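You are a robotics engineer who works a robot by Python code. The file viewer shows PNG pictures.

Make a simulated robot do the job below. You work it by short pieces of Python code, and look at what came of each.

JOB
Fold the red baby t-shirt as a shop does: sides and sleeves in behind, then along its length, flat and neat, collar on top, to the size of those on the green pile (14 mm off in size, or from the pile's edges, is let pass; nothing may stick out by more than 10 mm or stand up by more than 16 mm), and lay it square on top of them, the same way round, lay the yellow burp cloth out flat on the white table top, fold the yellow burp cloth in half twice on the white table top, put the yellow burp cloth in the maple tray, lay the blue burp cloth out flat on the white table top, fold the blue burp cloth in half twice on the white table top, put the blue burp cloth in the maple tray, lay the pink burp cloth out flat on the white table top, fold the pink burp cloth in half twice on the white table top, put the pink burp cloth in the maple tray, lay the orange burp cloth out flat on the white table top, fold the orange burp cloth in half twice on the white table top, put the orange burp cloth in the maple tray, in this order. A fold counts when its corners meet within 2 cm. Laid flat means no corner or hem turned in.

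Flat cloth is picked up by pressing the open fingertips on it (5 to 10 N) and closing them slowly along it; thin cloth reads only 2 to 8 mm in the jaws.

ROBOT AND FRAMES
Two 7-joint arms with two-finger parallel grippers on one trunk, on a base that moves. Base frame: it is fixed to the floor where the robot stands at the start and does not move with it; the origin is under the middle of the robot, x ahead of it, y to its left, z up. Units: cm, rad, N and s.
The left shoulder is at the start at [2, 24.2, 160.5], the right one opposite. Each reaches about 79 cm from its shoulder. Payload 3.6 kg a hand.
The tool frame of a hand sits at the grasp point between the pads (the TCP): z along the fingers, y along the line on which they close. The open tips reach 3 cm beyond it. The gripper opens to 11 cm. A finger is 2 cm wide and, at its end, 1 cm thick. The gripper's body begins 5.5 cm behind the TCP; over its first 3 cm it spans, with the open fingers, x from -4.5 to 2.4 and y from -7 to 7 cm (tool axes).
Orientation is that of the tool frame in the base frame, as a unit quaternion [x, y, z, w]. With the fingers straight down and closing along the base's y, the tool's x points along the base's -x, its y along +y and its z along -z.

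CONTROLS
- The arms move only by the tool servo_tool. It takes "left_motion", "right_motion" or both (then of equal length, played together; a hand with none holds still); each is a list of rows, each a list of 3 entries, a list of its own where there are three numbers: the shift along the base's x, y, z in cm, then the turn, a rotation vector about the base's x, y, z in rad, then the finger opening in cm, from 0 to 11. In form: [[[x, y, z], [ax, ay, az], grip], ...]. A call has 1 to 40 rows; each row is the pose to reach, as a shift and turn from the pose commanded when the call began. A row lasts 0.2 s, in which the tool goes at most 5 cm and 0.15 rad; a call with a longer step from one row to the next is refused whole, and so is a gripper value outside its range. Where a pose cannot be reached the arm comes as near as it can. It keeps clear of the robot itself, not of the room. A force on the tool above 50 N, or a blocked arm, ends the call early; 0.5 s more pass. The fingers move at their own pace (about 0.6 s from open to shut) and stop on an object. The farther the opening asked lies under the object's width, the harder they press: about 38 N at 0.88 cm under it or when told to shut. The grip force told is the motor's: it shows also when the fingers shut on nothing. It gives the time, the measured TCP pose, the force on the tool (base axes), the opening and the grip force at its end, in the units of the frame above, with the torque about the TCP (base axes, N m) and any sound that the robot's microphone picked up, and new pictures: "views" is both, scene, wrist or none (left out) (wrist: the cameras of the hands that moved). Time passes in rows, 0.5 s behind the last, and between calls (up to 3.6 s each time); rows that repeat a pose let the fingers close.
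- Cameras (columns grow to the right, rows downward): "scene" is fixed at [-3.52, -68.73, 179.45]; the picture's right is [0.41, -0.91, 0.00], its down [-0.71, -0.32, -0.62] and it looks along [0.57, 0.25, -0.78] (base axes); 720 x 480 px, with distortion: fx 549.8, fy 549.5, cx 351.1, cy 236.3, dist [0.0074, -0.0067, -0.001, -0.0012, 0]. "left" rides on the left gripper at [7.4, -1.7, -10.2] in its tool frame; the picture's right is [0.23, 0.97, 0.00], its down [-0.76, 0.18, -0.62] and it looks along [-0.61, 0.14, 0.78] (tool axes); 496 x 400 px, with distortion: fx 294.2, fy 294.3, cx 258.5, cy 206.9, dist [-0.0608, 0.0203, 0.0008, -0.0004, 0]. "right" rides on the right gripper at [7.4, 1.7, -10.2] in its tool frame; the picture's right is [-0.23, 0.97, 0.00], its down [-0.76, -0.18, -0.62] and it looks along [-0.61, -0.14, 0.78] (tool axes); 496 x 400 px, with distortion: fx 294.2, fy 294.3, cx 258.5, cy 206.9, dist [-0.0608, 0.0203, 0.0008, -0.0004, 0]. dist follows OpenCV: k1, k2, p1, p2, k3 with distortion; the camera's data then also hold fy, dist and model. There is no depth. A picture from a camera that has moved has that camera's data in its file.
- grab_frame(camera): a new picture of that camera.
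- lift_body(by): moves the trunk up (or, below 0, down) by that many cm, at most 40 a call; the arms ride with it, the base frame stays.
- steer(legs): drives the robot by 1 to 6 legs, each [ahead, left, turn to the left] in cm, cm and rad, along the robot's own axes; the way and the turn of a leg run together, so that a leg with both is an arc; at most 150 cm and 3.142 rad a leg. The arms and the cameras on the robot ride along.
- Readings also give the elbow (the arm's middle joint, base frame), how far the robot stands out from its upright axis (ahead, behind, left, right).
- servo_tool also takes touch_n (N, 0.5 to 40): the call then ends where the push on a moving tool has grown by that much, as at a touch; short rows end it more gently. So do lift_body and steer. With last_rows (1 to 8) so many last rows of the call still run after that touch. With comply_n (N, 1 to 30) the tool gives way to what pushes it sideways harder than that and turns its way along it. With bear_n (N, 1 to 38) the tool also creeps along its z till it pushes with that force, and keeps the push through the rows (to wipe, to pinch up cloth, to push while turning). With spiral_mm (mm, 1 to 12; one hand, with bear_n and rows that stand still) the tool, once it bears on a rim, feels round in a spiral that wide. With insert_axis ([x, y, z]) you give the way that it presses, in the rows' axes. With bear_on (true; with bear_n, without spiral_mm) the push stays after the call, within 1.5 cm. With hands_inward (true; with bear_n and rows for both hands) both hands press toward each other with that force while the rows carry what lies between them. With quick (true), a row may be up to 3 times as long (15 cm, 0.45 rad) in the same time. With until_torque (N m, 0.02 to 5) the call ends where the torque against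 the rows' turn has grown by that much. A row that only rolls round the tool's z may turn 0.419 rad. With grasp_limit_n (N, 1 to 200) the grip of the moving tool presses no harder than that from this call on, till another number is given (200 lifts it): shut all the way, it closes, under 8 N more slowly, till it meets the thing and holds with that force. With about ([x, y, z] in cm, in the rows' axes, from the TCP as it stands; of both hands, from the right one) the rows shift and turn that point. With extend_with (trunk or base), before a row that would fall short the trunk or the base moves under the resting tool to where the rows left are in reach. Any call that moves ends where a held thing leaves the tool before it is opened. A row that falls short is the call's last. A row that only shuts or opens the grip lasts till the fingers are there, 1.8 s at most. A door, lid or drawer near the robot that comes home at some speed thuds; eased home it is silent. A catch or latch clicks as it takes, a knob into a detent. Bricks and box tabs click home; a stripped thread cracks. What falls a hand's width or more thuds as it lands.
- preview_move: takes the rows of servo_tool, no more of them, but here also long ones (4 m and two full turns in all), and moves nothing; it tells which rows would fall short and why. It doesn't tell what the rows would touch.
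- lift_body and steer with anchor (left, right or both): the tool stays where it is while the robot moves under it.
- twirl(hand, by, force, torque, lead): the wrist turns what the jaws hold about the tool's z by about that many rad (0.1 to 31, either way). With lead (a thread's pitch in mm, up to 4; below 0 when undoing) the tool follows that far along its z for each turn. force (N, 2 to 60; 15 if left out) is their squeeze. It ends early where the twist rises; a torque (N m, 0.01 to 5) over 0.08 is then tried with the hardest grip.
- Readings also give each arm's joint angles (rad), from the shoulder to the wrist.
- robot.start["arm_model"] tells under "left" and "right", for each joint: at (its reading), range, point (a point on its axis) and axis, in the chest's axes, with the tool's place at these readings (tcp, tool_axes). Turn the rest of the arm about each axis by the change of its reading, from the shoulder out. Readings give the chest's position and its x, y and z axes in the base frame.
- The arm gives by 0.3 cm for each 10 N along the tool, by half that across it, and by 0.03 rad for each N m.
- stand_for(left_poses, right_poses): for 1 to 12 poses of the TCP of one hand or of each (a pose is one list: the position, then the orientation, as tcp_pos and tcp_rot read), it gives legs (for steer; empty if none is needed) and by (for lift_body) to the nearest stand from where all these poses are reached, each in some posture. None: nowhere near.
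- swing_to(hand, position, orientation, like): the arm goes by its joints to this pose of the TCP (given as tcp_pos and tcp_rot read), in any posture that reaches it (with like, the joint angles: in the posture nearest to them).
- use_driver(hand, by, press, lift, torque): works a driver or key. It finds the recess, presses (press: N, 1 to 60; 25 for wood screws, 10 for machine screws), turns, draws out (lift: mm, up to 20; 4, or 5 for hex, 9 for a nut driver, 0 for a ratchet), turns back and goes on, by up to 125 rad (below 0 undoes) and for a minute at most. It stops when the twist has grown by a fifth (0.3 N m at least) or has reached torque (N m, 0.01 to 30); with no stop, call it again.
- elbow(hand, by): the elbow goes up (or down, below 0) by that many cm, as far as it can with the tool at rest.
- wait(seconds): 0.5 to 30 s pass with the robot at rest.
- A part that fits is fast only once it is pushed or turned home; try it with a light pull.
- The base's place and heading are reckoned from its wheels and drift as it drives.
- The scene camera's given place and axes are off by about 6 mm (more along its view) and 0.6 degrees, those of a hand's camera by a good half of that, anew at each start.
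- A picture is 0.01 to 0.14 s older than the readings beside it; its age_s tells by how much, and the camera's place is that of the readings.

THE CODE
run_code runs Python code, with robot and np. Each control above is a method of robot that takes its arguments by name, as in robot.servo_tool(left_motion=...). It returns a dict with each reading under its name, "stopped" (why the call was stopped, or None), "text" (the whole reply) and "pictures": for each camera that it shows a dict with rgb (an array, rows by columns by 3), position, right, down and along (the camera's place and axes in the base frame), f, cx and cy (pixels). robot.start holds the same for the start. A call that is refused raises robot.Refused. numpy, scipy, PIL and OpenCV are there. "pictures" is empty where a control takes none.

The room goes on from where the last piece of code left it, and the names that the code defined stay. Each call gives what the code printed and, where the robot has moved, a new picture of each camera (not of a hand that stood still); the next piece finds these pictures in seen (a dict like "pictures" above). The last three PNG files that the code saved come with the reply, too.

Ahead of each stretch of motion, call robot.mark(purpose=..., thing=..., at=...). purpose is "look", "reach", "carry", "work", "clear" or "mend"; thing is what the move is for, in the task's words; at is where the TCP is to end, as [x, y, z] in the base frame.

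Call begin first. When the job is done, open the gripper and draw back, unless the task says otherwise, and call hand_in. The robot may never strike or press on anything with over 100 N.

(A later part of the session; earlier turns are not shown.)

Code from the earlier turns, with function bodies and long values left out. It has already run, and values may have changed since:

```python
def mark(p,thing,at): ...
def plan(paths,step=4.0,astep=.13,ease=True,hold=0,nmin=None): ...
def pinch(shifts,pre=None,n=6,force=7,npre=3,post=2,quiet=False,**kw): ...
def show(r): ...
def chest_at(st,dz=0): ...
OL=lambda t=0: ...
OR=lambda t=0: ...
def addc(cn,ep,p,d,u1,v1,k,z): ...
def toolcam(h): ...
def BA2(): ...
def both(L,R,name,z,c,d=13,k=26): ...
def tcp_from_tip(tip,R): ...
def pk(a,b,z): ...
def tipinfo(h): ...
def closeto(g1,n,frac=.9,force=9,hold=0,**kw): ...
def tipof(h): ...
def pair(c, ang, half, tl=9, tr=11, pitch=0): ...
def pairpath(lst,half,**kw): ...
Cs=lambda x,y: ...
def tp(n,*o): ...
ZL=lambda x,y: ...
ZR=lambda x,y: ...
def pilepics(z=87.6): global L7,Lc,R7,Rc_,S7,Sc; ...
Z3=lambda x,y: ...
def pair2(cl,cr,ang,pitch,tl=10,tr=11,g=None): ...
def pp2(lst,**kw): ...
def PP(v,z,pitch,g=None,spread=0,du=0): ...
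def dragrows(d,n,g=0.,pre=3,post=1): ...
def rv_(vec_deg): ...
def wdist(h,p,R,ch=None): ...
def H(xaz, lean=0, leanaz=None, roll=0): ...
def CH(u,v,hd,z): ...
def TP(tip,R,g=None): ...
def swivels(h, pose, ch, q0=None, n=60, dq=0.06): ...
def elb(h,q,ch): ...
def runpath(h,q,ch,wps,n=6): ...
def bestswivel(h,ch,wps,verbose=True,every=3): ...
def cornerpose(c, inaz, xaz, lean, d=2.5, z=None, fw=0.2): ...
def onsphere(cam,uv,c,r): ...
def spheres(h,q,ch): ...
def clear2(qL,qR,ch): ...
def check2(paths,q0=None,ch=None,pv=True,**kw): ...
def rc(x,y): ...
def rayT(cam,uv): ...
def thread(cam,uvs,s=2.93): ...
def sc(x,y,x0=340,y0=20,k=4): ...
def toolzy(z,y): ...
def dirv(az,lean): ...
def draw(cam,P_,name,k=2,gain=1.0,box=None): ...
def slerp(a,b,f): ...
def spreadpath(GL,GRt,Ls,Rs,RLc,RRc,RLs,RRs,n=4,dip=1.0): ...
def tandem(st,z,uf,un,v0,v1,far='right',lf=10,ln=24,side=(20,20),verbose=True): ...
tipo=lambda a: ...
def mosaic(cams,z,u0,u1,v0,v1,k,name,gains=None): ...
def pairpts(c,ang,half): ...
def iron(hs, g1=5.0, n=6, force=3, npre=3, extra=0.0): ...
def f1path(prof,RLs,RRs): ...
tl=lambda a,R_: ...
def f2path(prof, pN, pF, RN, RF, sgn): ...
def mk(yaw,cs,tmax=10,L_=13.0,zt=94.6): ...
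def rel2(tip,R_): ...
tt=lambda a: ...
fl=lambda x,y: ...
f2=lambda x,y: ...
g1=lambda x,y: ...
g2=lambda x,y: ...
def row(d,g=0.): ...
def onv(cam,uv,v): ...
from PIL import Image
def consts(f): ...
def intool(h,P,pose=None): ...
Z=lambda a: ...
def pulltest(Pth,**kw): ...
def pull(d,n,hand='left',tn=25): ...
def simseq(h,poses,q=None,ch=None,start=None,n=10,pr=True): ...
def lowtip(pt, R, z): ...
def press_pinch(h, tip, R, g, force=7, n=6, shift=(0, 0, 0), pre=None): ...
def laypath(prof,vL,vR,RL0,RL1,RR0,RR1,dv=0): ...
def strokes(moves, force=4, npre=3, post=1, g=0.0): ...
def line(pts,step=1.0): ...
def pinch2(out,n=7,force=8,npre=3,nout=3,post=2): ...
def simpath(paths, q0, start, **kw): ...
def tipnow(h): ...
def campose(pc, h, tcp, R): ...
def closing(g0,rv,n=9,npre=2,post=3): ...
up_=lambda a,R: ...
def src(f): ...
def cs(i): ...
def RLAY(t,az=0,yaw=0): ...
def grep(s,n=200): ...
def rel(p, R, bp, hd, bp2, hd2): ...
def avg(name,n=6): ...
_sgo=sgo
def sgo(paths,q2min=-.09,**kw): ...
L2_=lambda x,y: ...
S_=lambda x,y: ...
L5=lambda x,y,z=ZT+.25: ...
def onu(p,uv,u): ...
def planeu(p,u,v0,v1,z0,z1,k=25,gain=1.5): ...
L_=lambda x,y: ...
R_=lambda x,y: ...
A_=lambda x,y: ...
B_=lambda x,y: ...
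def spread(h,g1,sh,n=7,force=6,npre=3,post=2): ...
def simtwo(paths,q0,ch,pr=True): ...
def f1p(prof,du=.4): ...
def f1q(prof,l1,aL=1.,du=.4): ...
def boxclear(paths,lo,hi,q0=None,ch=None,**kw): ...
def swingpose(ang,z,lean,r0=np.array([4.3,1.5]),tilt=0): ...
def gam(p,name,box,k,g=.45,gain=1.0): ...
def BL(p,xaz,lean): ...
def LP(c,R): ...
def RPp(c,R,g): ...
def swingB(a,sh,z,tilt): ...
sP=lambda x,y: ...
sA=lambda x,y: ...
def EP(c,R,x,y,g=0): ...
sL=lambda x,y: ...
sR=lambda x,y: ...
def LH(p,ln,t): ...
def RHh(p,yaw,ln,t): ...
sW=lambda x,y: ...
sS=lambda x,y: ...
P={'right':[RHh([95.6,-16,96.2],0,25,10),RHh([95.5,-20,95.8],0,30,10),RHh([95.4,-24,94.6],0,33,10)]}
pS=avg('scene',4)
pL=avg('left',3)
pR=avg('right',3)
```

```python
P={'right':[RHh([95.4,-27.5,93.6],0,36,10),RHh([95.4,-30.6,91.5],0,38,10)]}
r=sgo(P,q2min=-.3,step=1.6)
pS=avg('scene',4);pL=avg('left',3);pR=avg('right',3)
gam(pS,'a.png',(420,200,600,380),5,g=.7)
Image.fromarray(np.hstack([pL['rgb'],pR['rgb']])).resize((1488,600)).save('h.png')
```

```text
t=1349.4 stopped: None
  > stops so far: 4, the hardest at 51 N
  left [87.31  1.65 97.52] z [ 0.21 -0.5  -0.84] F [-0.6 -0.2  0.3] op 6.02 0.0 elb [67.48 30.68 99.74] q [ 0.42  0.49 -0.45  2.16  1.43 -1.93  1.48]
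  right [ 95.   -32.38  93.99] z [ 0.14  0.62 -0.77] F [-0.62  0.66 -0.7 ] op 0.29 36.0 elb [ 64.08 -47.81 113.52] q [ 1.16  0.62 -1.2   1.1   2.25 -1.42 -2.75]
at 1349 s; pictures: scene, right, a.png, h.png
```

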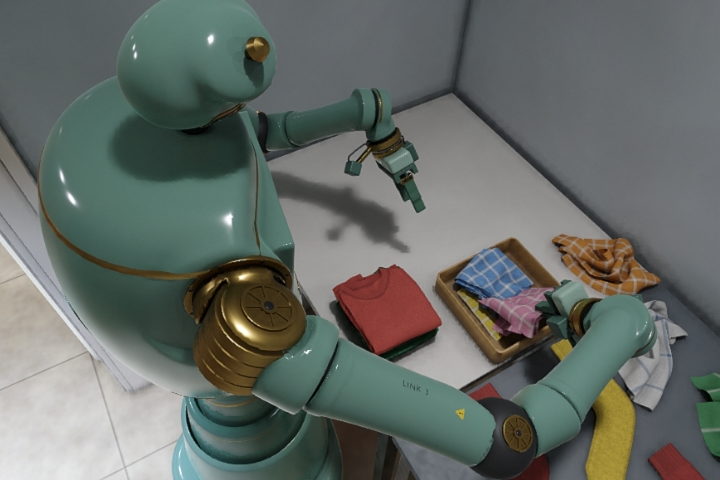

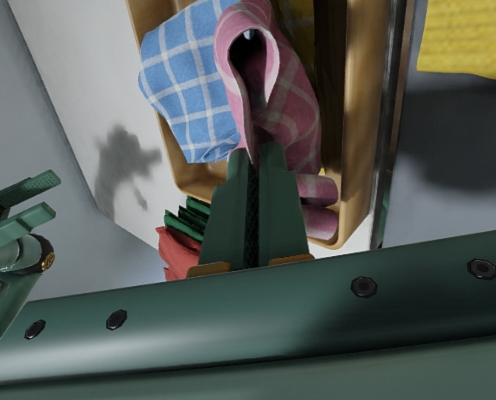

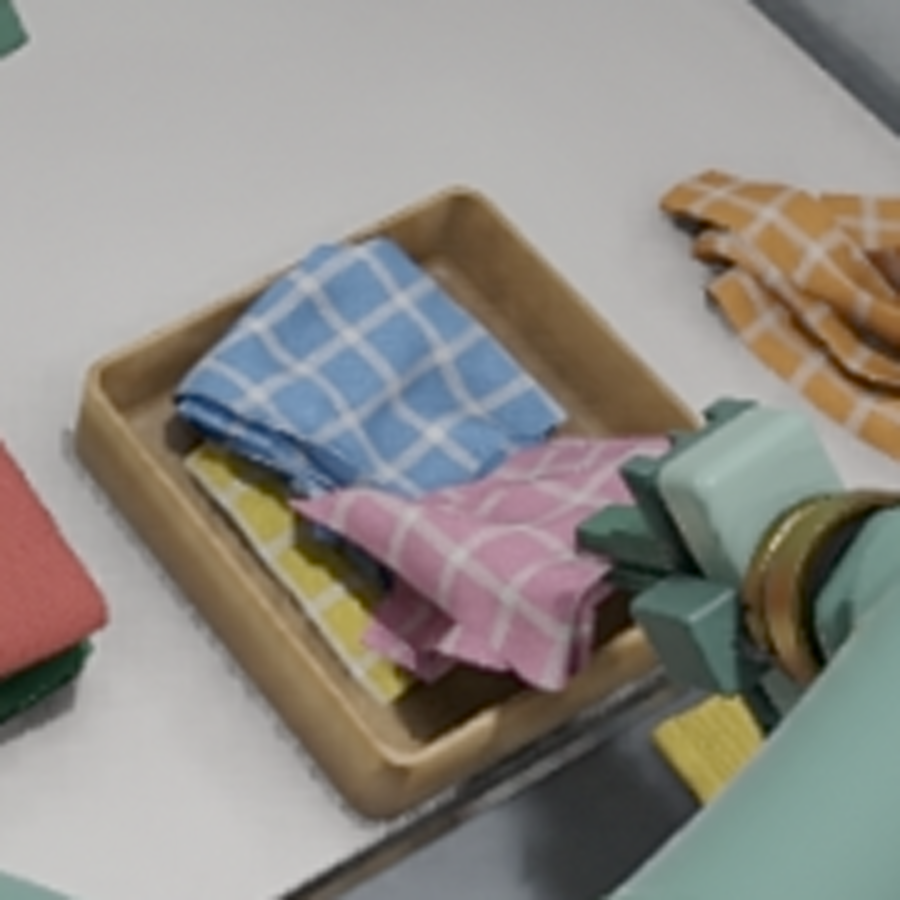

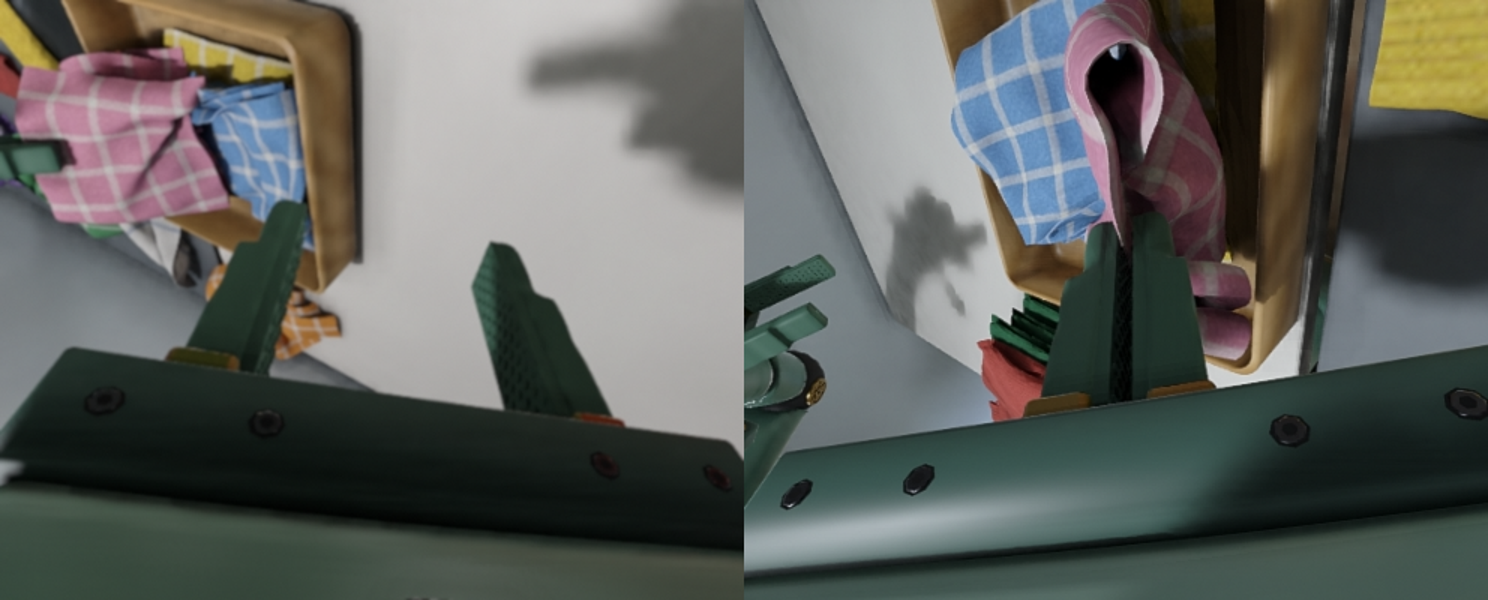

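```python
tp('link',(pS,(478.6,300.4)),(pL,(135,52)))
tp('lowA',(pS,(492.6,328)),(pL,(123,32)))
tp('blue far hem corner',(pS,(420+565/5,200+422/5)),(pL,(165,136)))
gam(pL,'b.png',(0,0,230,190),5,g=.6)
gam(pS,'a.png',(460,270,560,350),10,g=.6)
gam(pR,'c.png',(120,0,380,260),4,g=.6)
```

```text
link [ 89.41 -19.06  85.74] [0.56, 0.56]
lowA [ 89.58 -24.31  82.55] [0.55, 0.55]
blue far hem corner [102.1  -20.84  83.68] [0.04, 0.04]
at 1349 s; pictures: b.png, a.png, c.png
```

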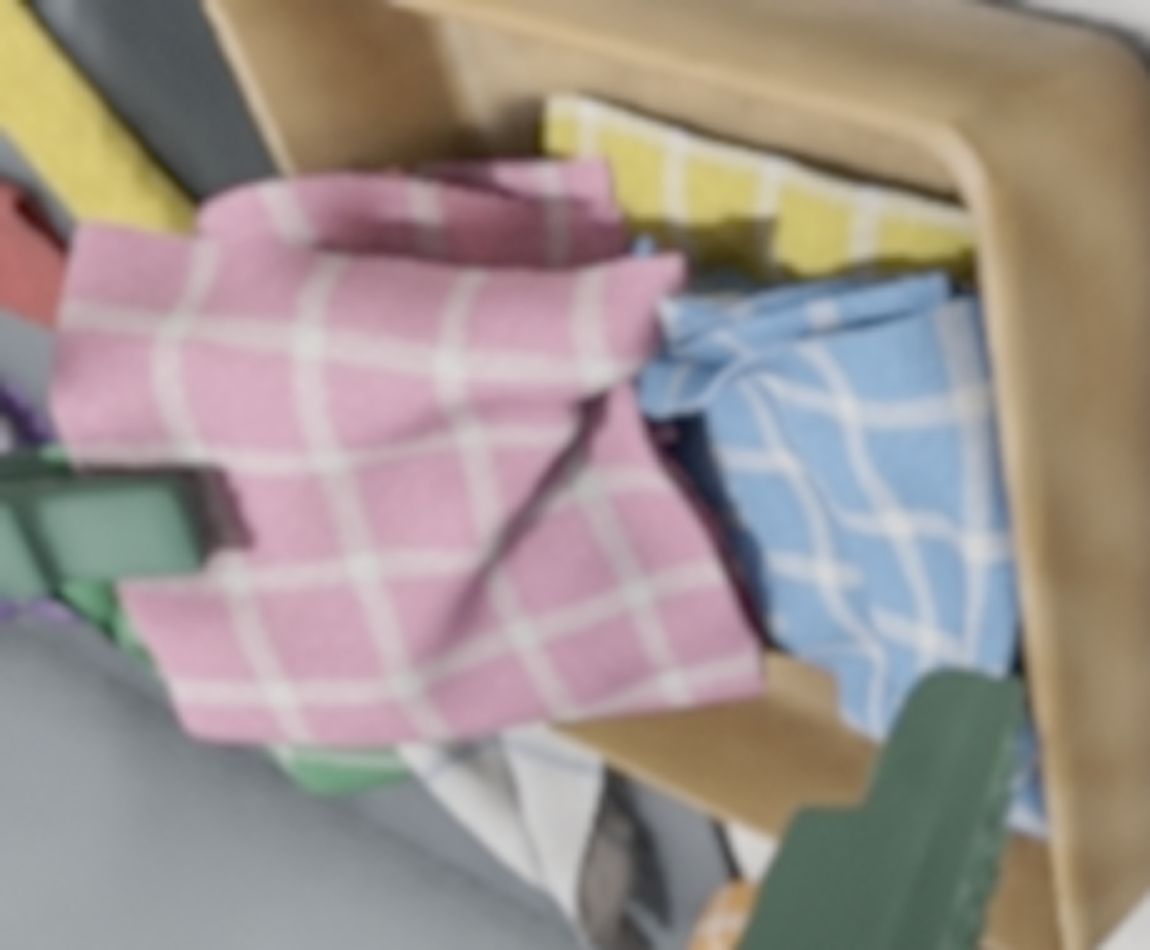

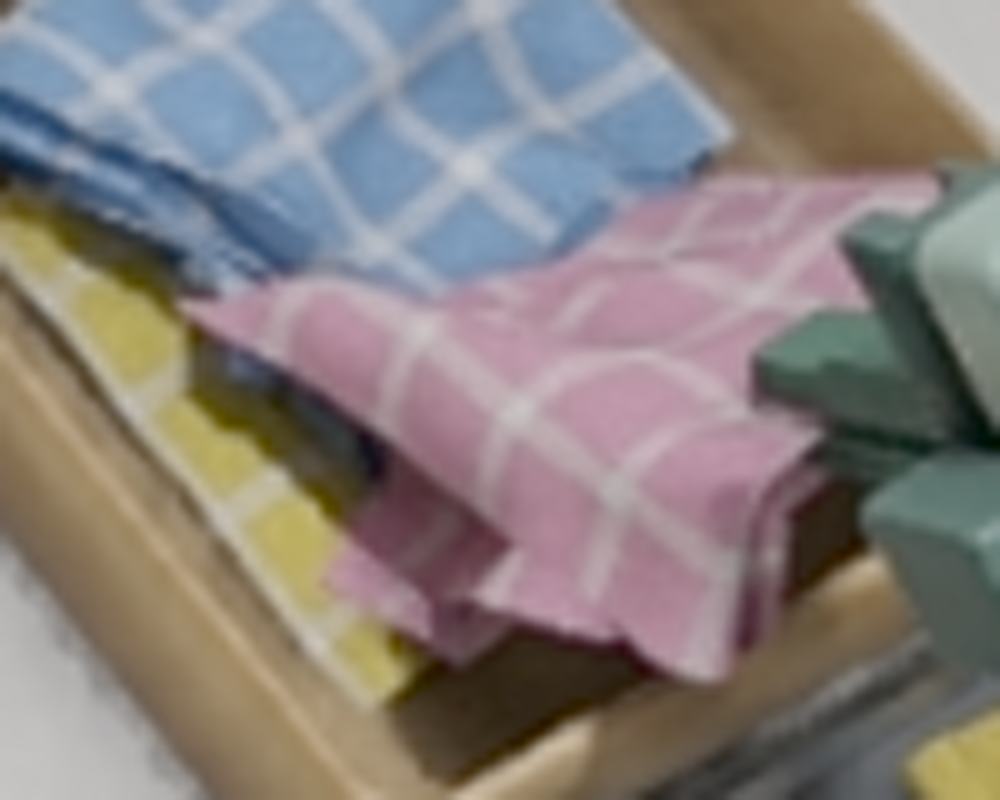

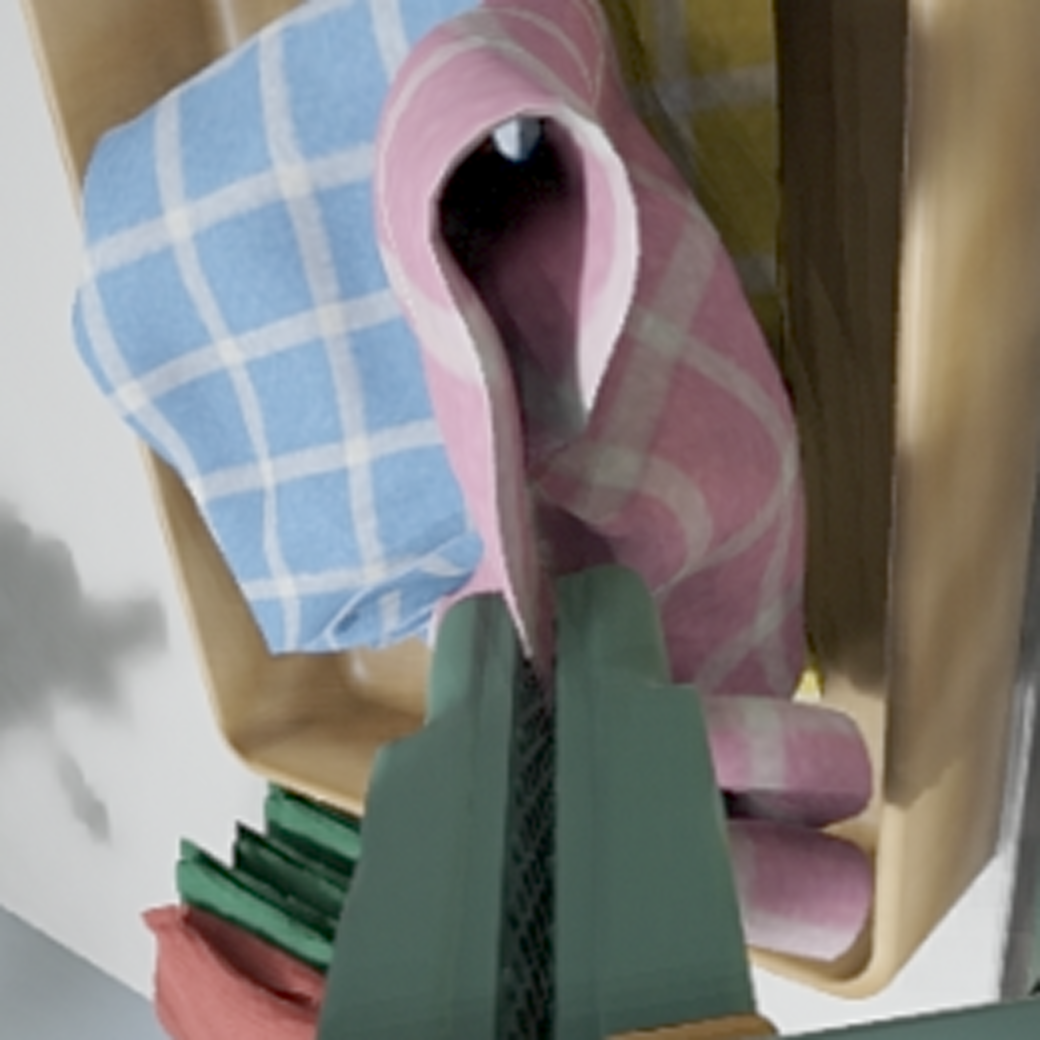

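```python
P={'right':[RHh([95.5,-30.8,89.6],0,38,10),RHh([95.6,-29.8,87.6],0,38,10)]}
r=sgo(P,q2min=-.3,step=1.3)
pS=avg('scene',4);pL=avg('left',3);pR=avg('right',3)
gam(pL,'b.png',(0,0,230,190),5,g=.6)
gam(pS,'a.png',(450,260,570,360),9,g=.6)
```

```text
t=1350.9 stopped: None
  > stops so far: 4, the hardest at 51 N
  left [87.31  1.65 97.53] z [ 0.21 -0.5  -0.84] F [ 0.26  0.32 -0.5 ] op 6.02 0.0 elb [67.48 31.21 99.72] q [ 0.41  0.49 -0.45  2.16  1.43 -1.93  1.48]
  right [ 95.19 -31.78  89.93] z [ 0.13  0.61 -0.78] F [-0.28  0.04  0.9 ] op 0.29 35.3 elb [ 64.56 -46.15 111.7 ] q [ 1.12  0.55 -1.22  0.98  2.23 -1.36 -2.85]
at 1351 s; pictures: scene, right, b.png, a.png
```

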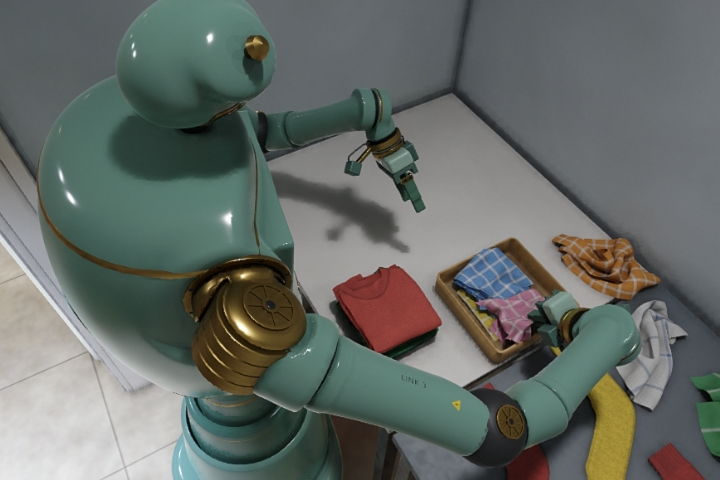

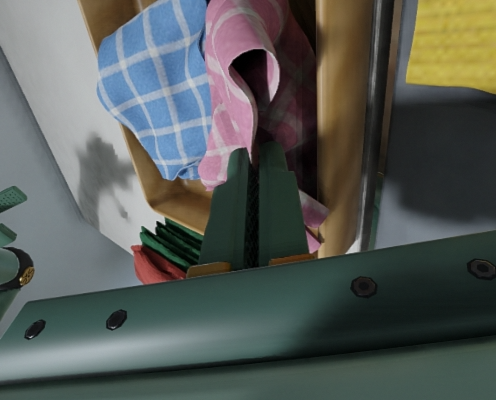

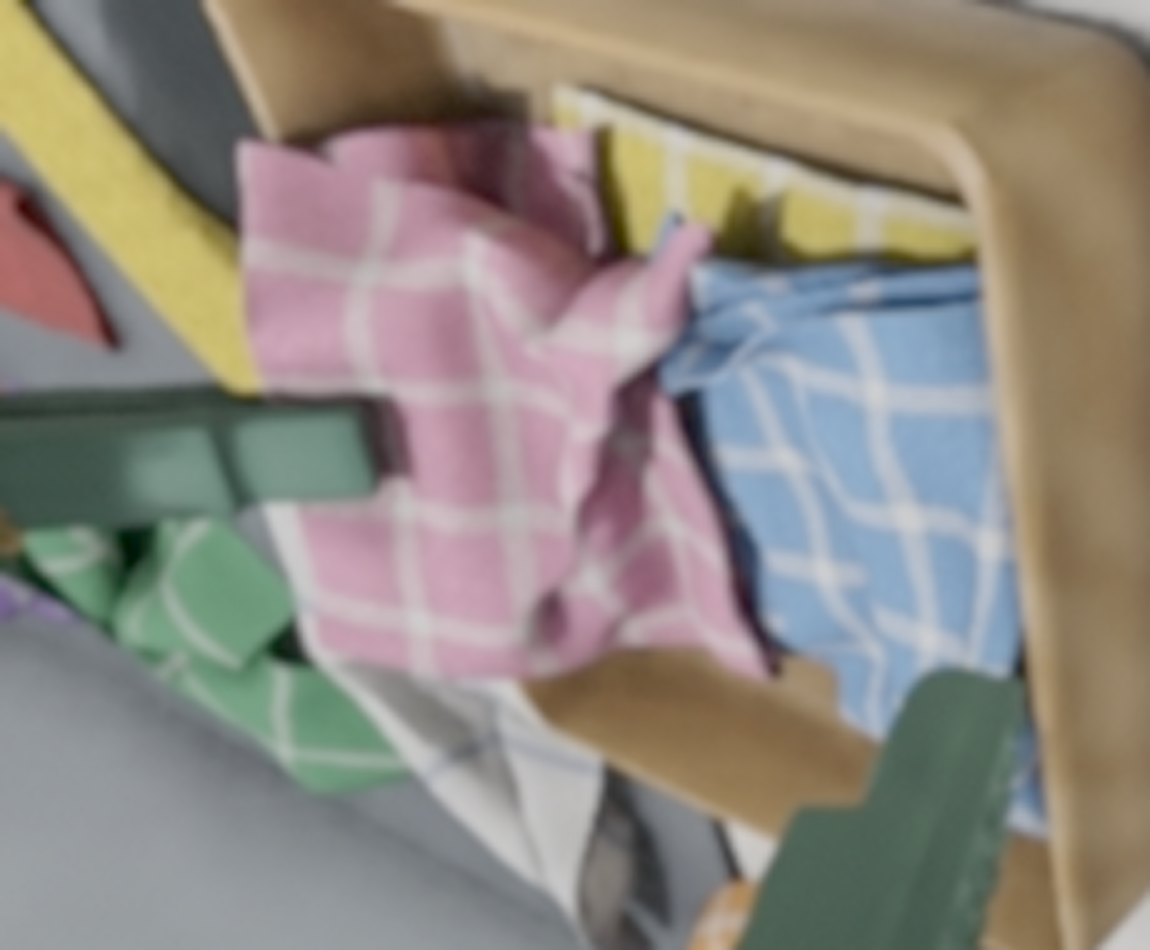

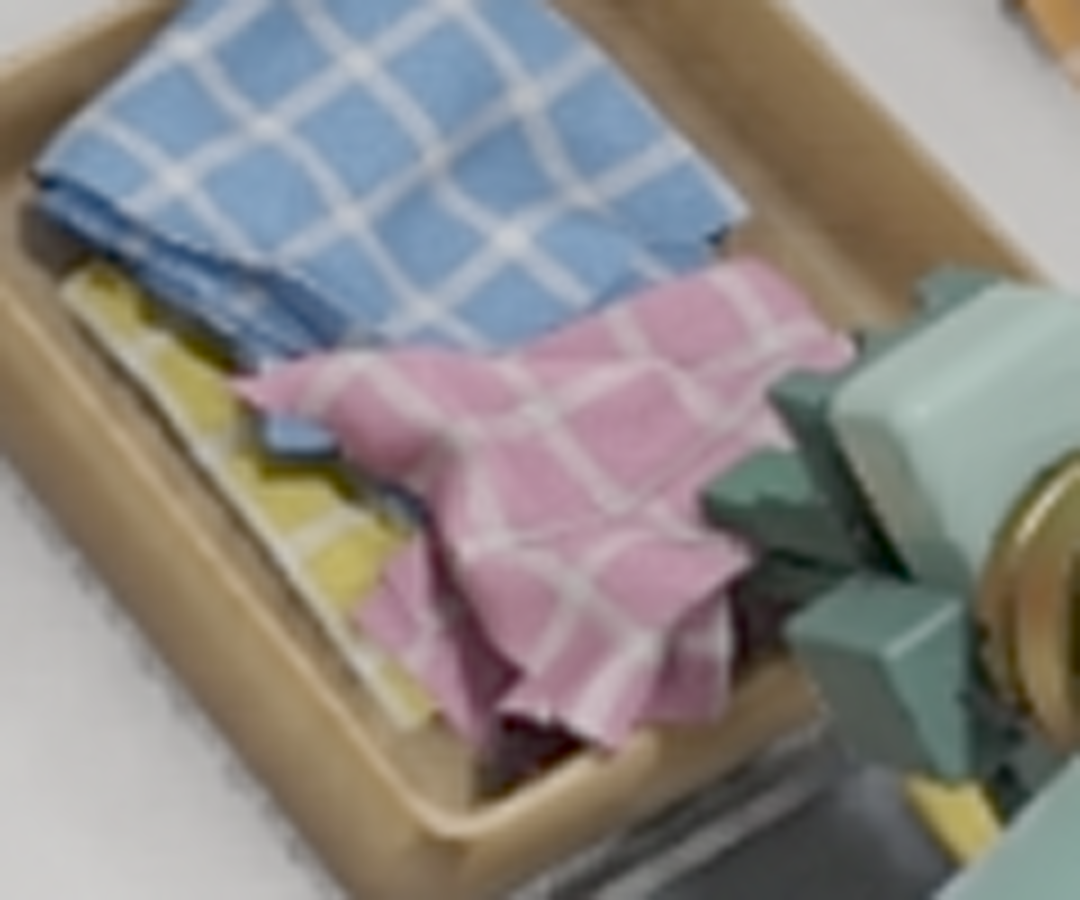

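```python
def RY(p,yaw,ln,t): return TP(p,tl(t,H(yaw,ln,yaw+90)),0)
P1={'right':[RY([95.4,-29.5,91.5],0,34,10),RY([95,-27,95],-15,24,8),RY([94.4,-25.8,96.4],-50,12,6),RY([93.6,-25.5,96.4],-90,0,5)]}
q=check2(P1,step=2)
for t in (0,8,15):
    P2={'right':P1['right']+[RY([96,-25.5,93],-90,0,t),RY([99.5,-25.5,89],-90,0,t),RY([101.5,-25.5,85.3],-90,0,t)]}
    print(t);check2(P2,step=3)
```

```text
18 rows: every row is in reach
  right q_end [ 1.62  0.45 -1.74  1.46  1.96 -1.57 -0.29] elb [ 70.  -43.8 123.8] | arm max v -19.7, elbow min z 112.3, q2min 0.45 q4min 1.01 q6 -1.57..-1.26 err 0.0
  clearance 19.3 (13, 19) row 17
0
22 rows: every row is in reach
  right q_end [ 1.36 -0.04 -1.66  0.38  1.97 -1.51 -0.89] elb [ 73.4 -29.1 116.1] | arm max v -19.7, elbow min z 112.6, q2min -0.06 q4min 0.34 q6 -1.60..-1.26 err 0.9
  clearance 19.4 (13, 19) row 16
8
21 rows: every row is in reach
  right q_end [ 1.37  0.14 -1.68  0.75  1.79 -1.34 -0.73] elb [ 72.5 -34.6 116.2] | arm max v -19.7, elbow min z 112.6, q2min 0.14 q4min 0.75 q6 -1.56..-1.26 err 0.0
  clearance 19.3 (13, 19) row 15
15
21 rows: every row is in reach
  right q_end [ 1.37  0.25 -1.7   0.99  1.61 -1.21 -0.59] elb [ 71.4 -37.8 116.2] | arm max v -19.7, elbow min z 112.6, q2min 0.25 q4min 0.99 q6 -1.56..-1.21 err 0.0
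  clearance 19.3 (13, 19) row 15
at 1351 s; pictures: scene
```

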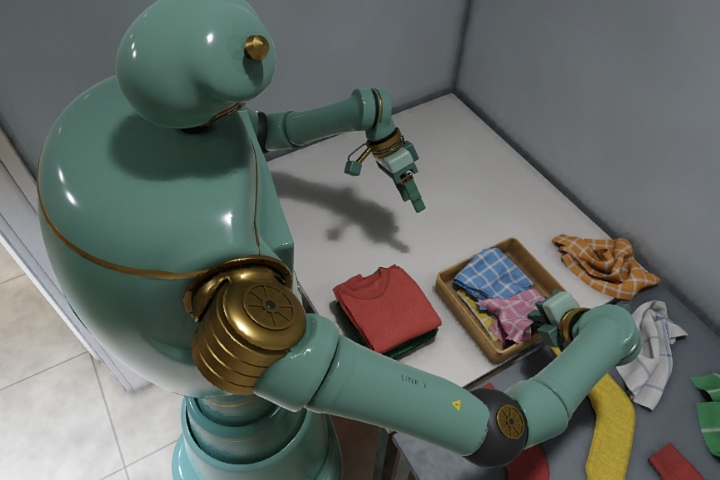

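```python
mark('mend','pink burp cloth',[93.6,-25.5,97])
P1={'right':[RY([95.4,-29.5,91.5],0,34,10),RY([95,-26.5,95.6],-10,24,8),RY([94.4,-25.3,97.2],-50,12,6),RY([93.4,-25.2,97.2],-90,0,3)]}
r=sgo(P1,step=2)
pS=avg('scene',4);pL=avg('left',3);pR=avg('right',3)
gam(pL,'b.png',(0,0,230,190),5,g=.6)
gam(pS,'a.png',(430,230,580,370),7,g=.6)
```

```text
t=1355.1 stopped: None
  > stops so far: 4, the hardest at 51 N
  left [87.31  1.66 97.52] z [ 0.21 -0.5  -0.84] F [-0.78  0.05 -0.5 ] op 6.02 0.0 elb [67.4  31.28 99.47] q [ 0.42  0.49 -0.45  2.16  1.43 -1.93  1.48]
  right [ 93.29 -25.09 100.21] z [ 0.05 -0.   -1.  ] F [ 0.18  0.26 -0.2 ] op 0.33 35.2 elb [ 70.61 -43.34 124.55] q [ 1.65  0.43 -1.76  1.44  2.02 -1.61 -0.28]
at 1355 s; pictures: scene, right, b.png, a.png
```

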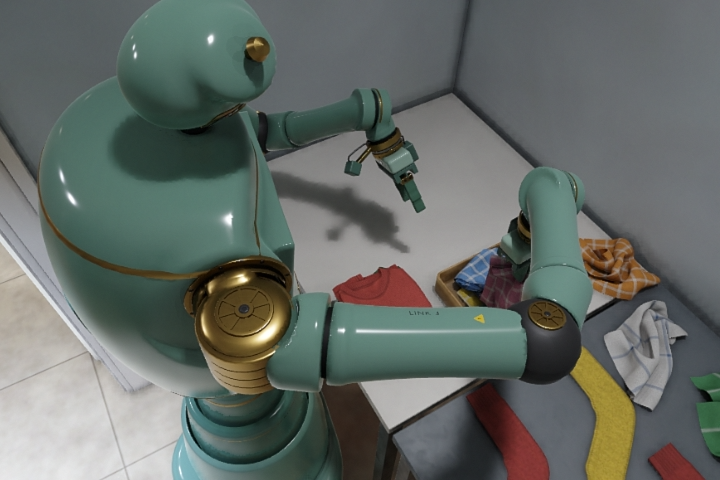

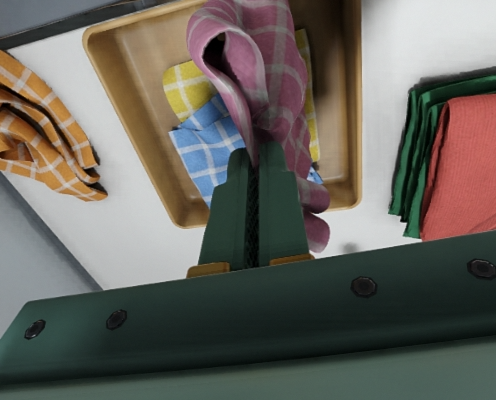

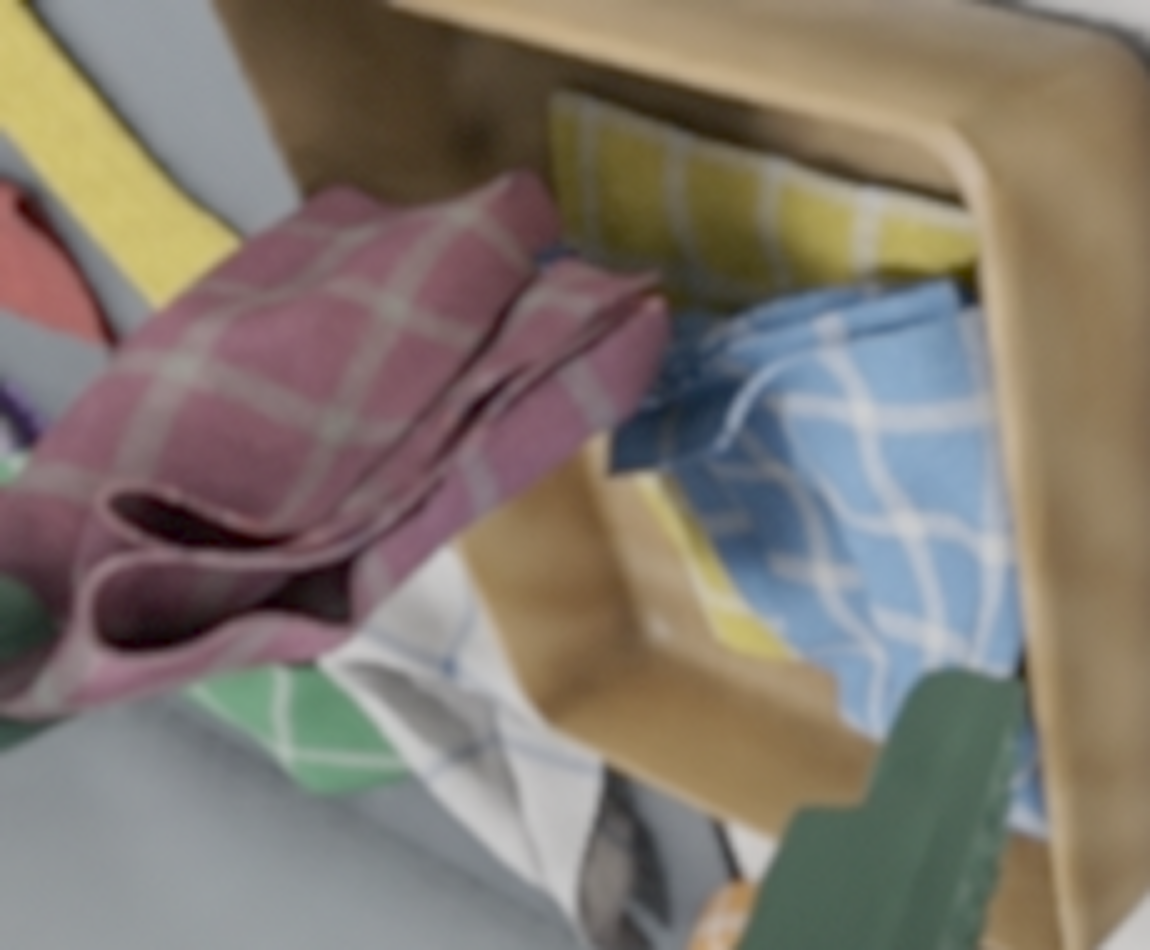

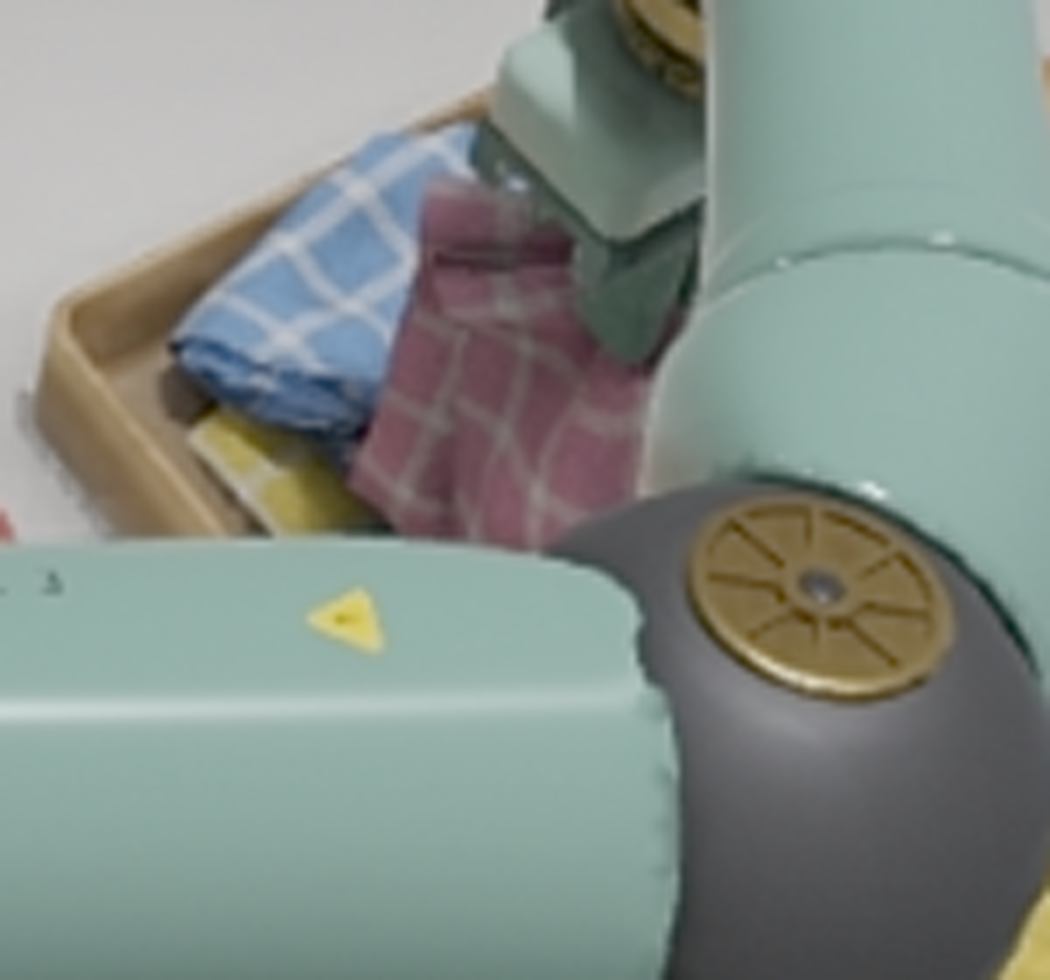

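```python
mark('carry','pink burp cloth',[101.4,-25,85.3])
P={'right':[RY([93.5,-24.8,95],-90,0,2),RY([95,-24.7,93.2],-90,0,2),RY([97.6,-24.7,91.2],-90,0,4),RY([100,-24.8,88.8],-90,0,6)]}
r=sgo(P,step=1.5)
pS=avg('scene',4);pL=avg('left',3);pR=avg('right',3)
gam(pL,'b.png',(0,0,230,190),5,g=.6)
gam(pS,'a.png',(430,230,580,370),7,g=.6)
```

```text
t=1358.0 stopped: None
  > stops so far: 4, the hardest at 51 N
  left [87.3   1.66 97.53] z [ 0.21 -0.5  -0.84] F [-0.46 -0.22 -0.4 ] op 6.02 0.1 elb [67.4  31.28 99.47] q [ 0.42  0.49 -0.45  2.16  1.43 -1.93  1.48]
  right [ 99.56 -24.69  91.56] z [ 0.11 -0.   -0.99] F [ 0.78 -0.05 -0.8 ] op 0.33 35.3 elb [ 72.48 -37.15 118.16] q [ 1.45  0.21 -1.71  0.96  1.85 -1.43 -0.57]
at 1358 s; pictures: scene, right, b.png, a.png
```

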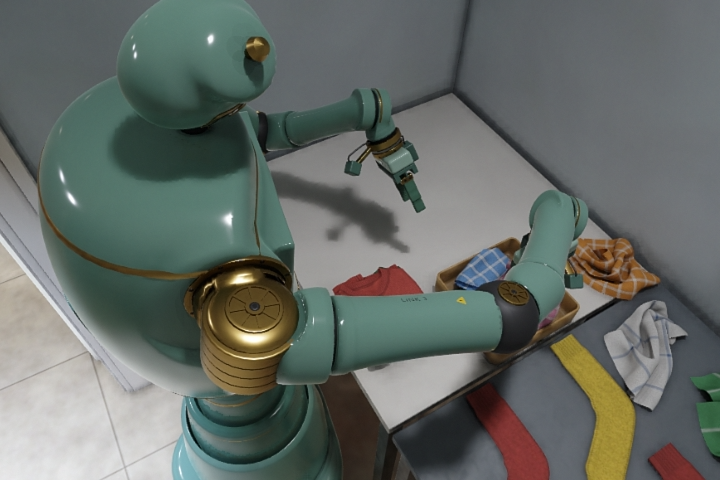

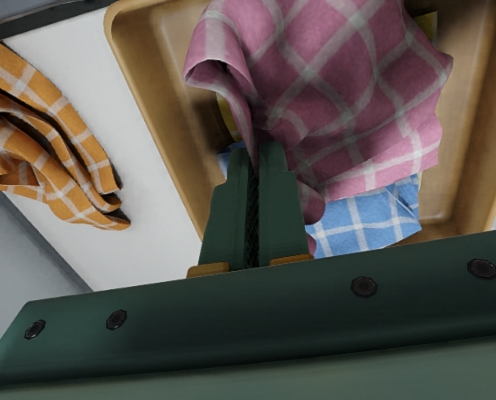

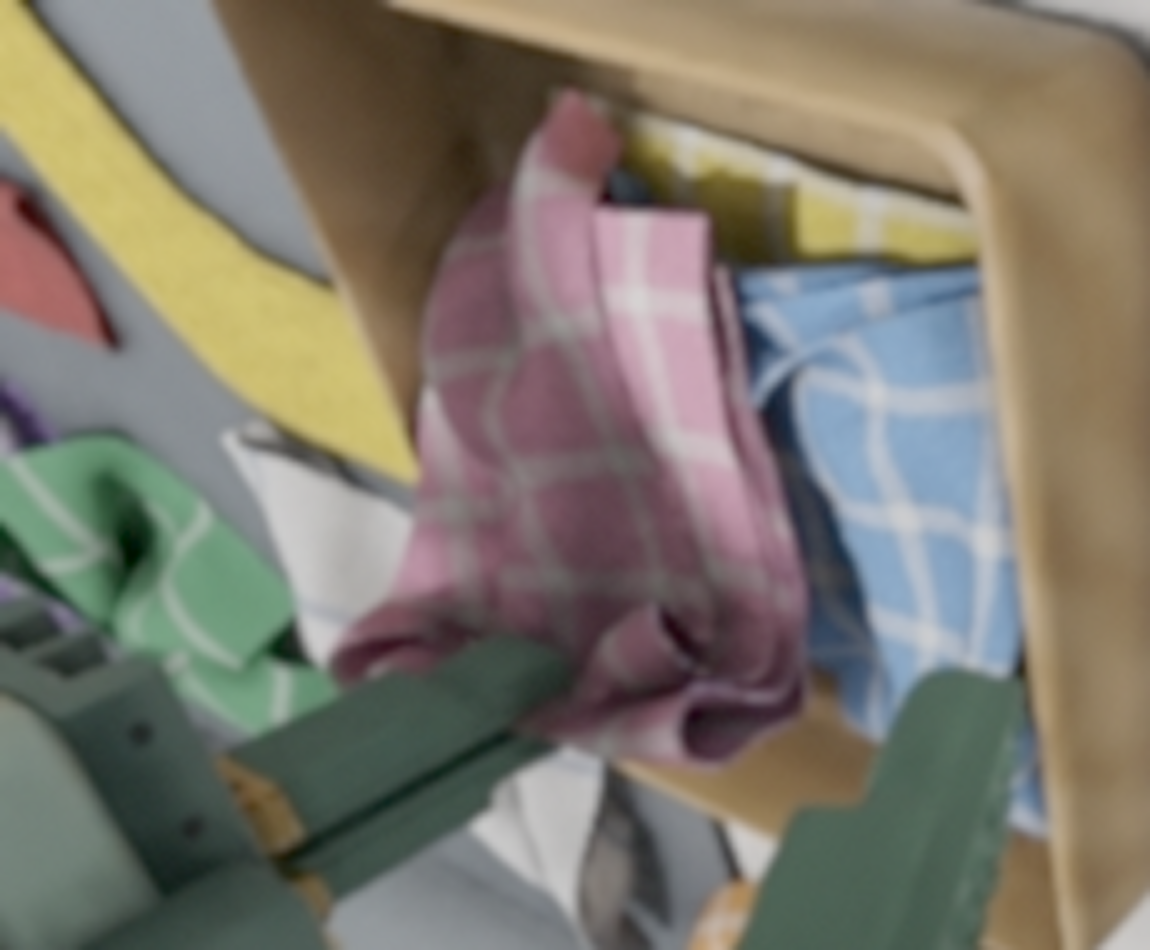

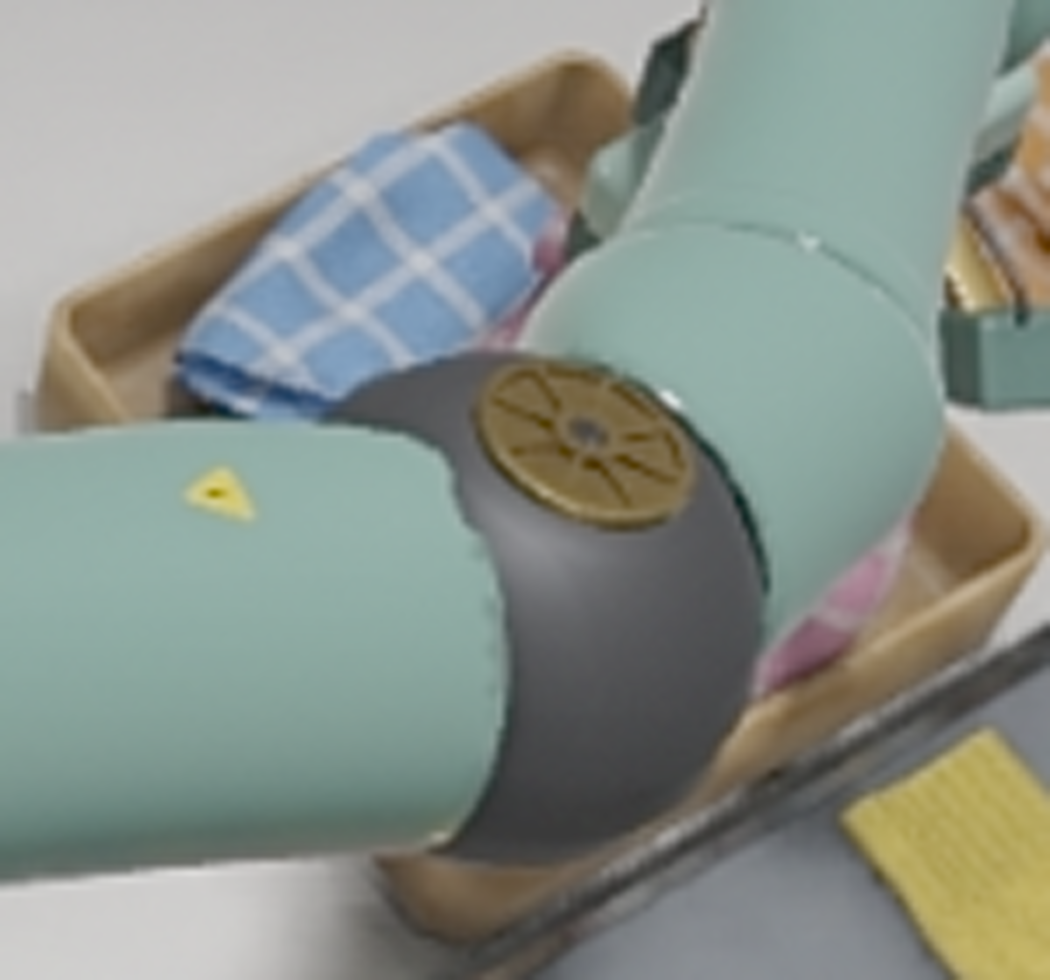

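```python
P={'right':[RY([101.3,-24.6,87.6],-90,0,7),RY([102.3,-24.4,85.6],-90,0,8)]}
r=sgo(P,step=1.2)
pS=avg('scene',4);pL=avg('left',3);pR=avg('right',3)
gam(pL,'b.png',(0,0,230,190),5,g=.6)
gam(pR,'a.png',(130,0,496,280),3,g=.6)
```

```text
t=1359.5 stopped: None
  > stops so far: 4, the hardest at 51 N
  left [87.31  1.65 97.53] z [ 0.21 -0.5  -0.84] F [-0.41  1.06  0.6 ] op 6.02 0.1 elb [67.4  31.28 99.47] q [ 0.42  0.49 -0.45  2.16  1.43 -1.93  1.48]
  right [102.02 -24.6   88.68] z [ 0.14  0.   -0.99] F [ 0.2 -0.6  0.2] op 0.33 35.3 elb [ 72.92 -32.85 116.08] q [ 1.38  0.08 -1.67  0.68  1.8  -1.35 -0.75]
at 1360 s; pictures: scene, right, b.png, a.png
```

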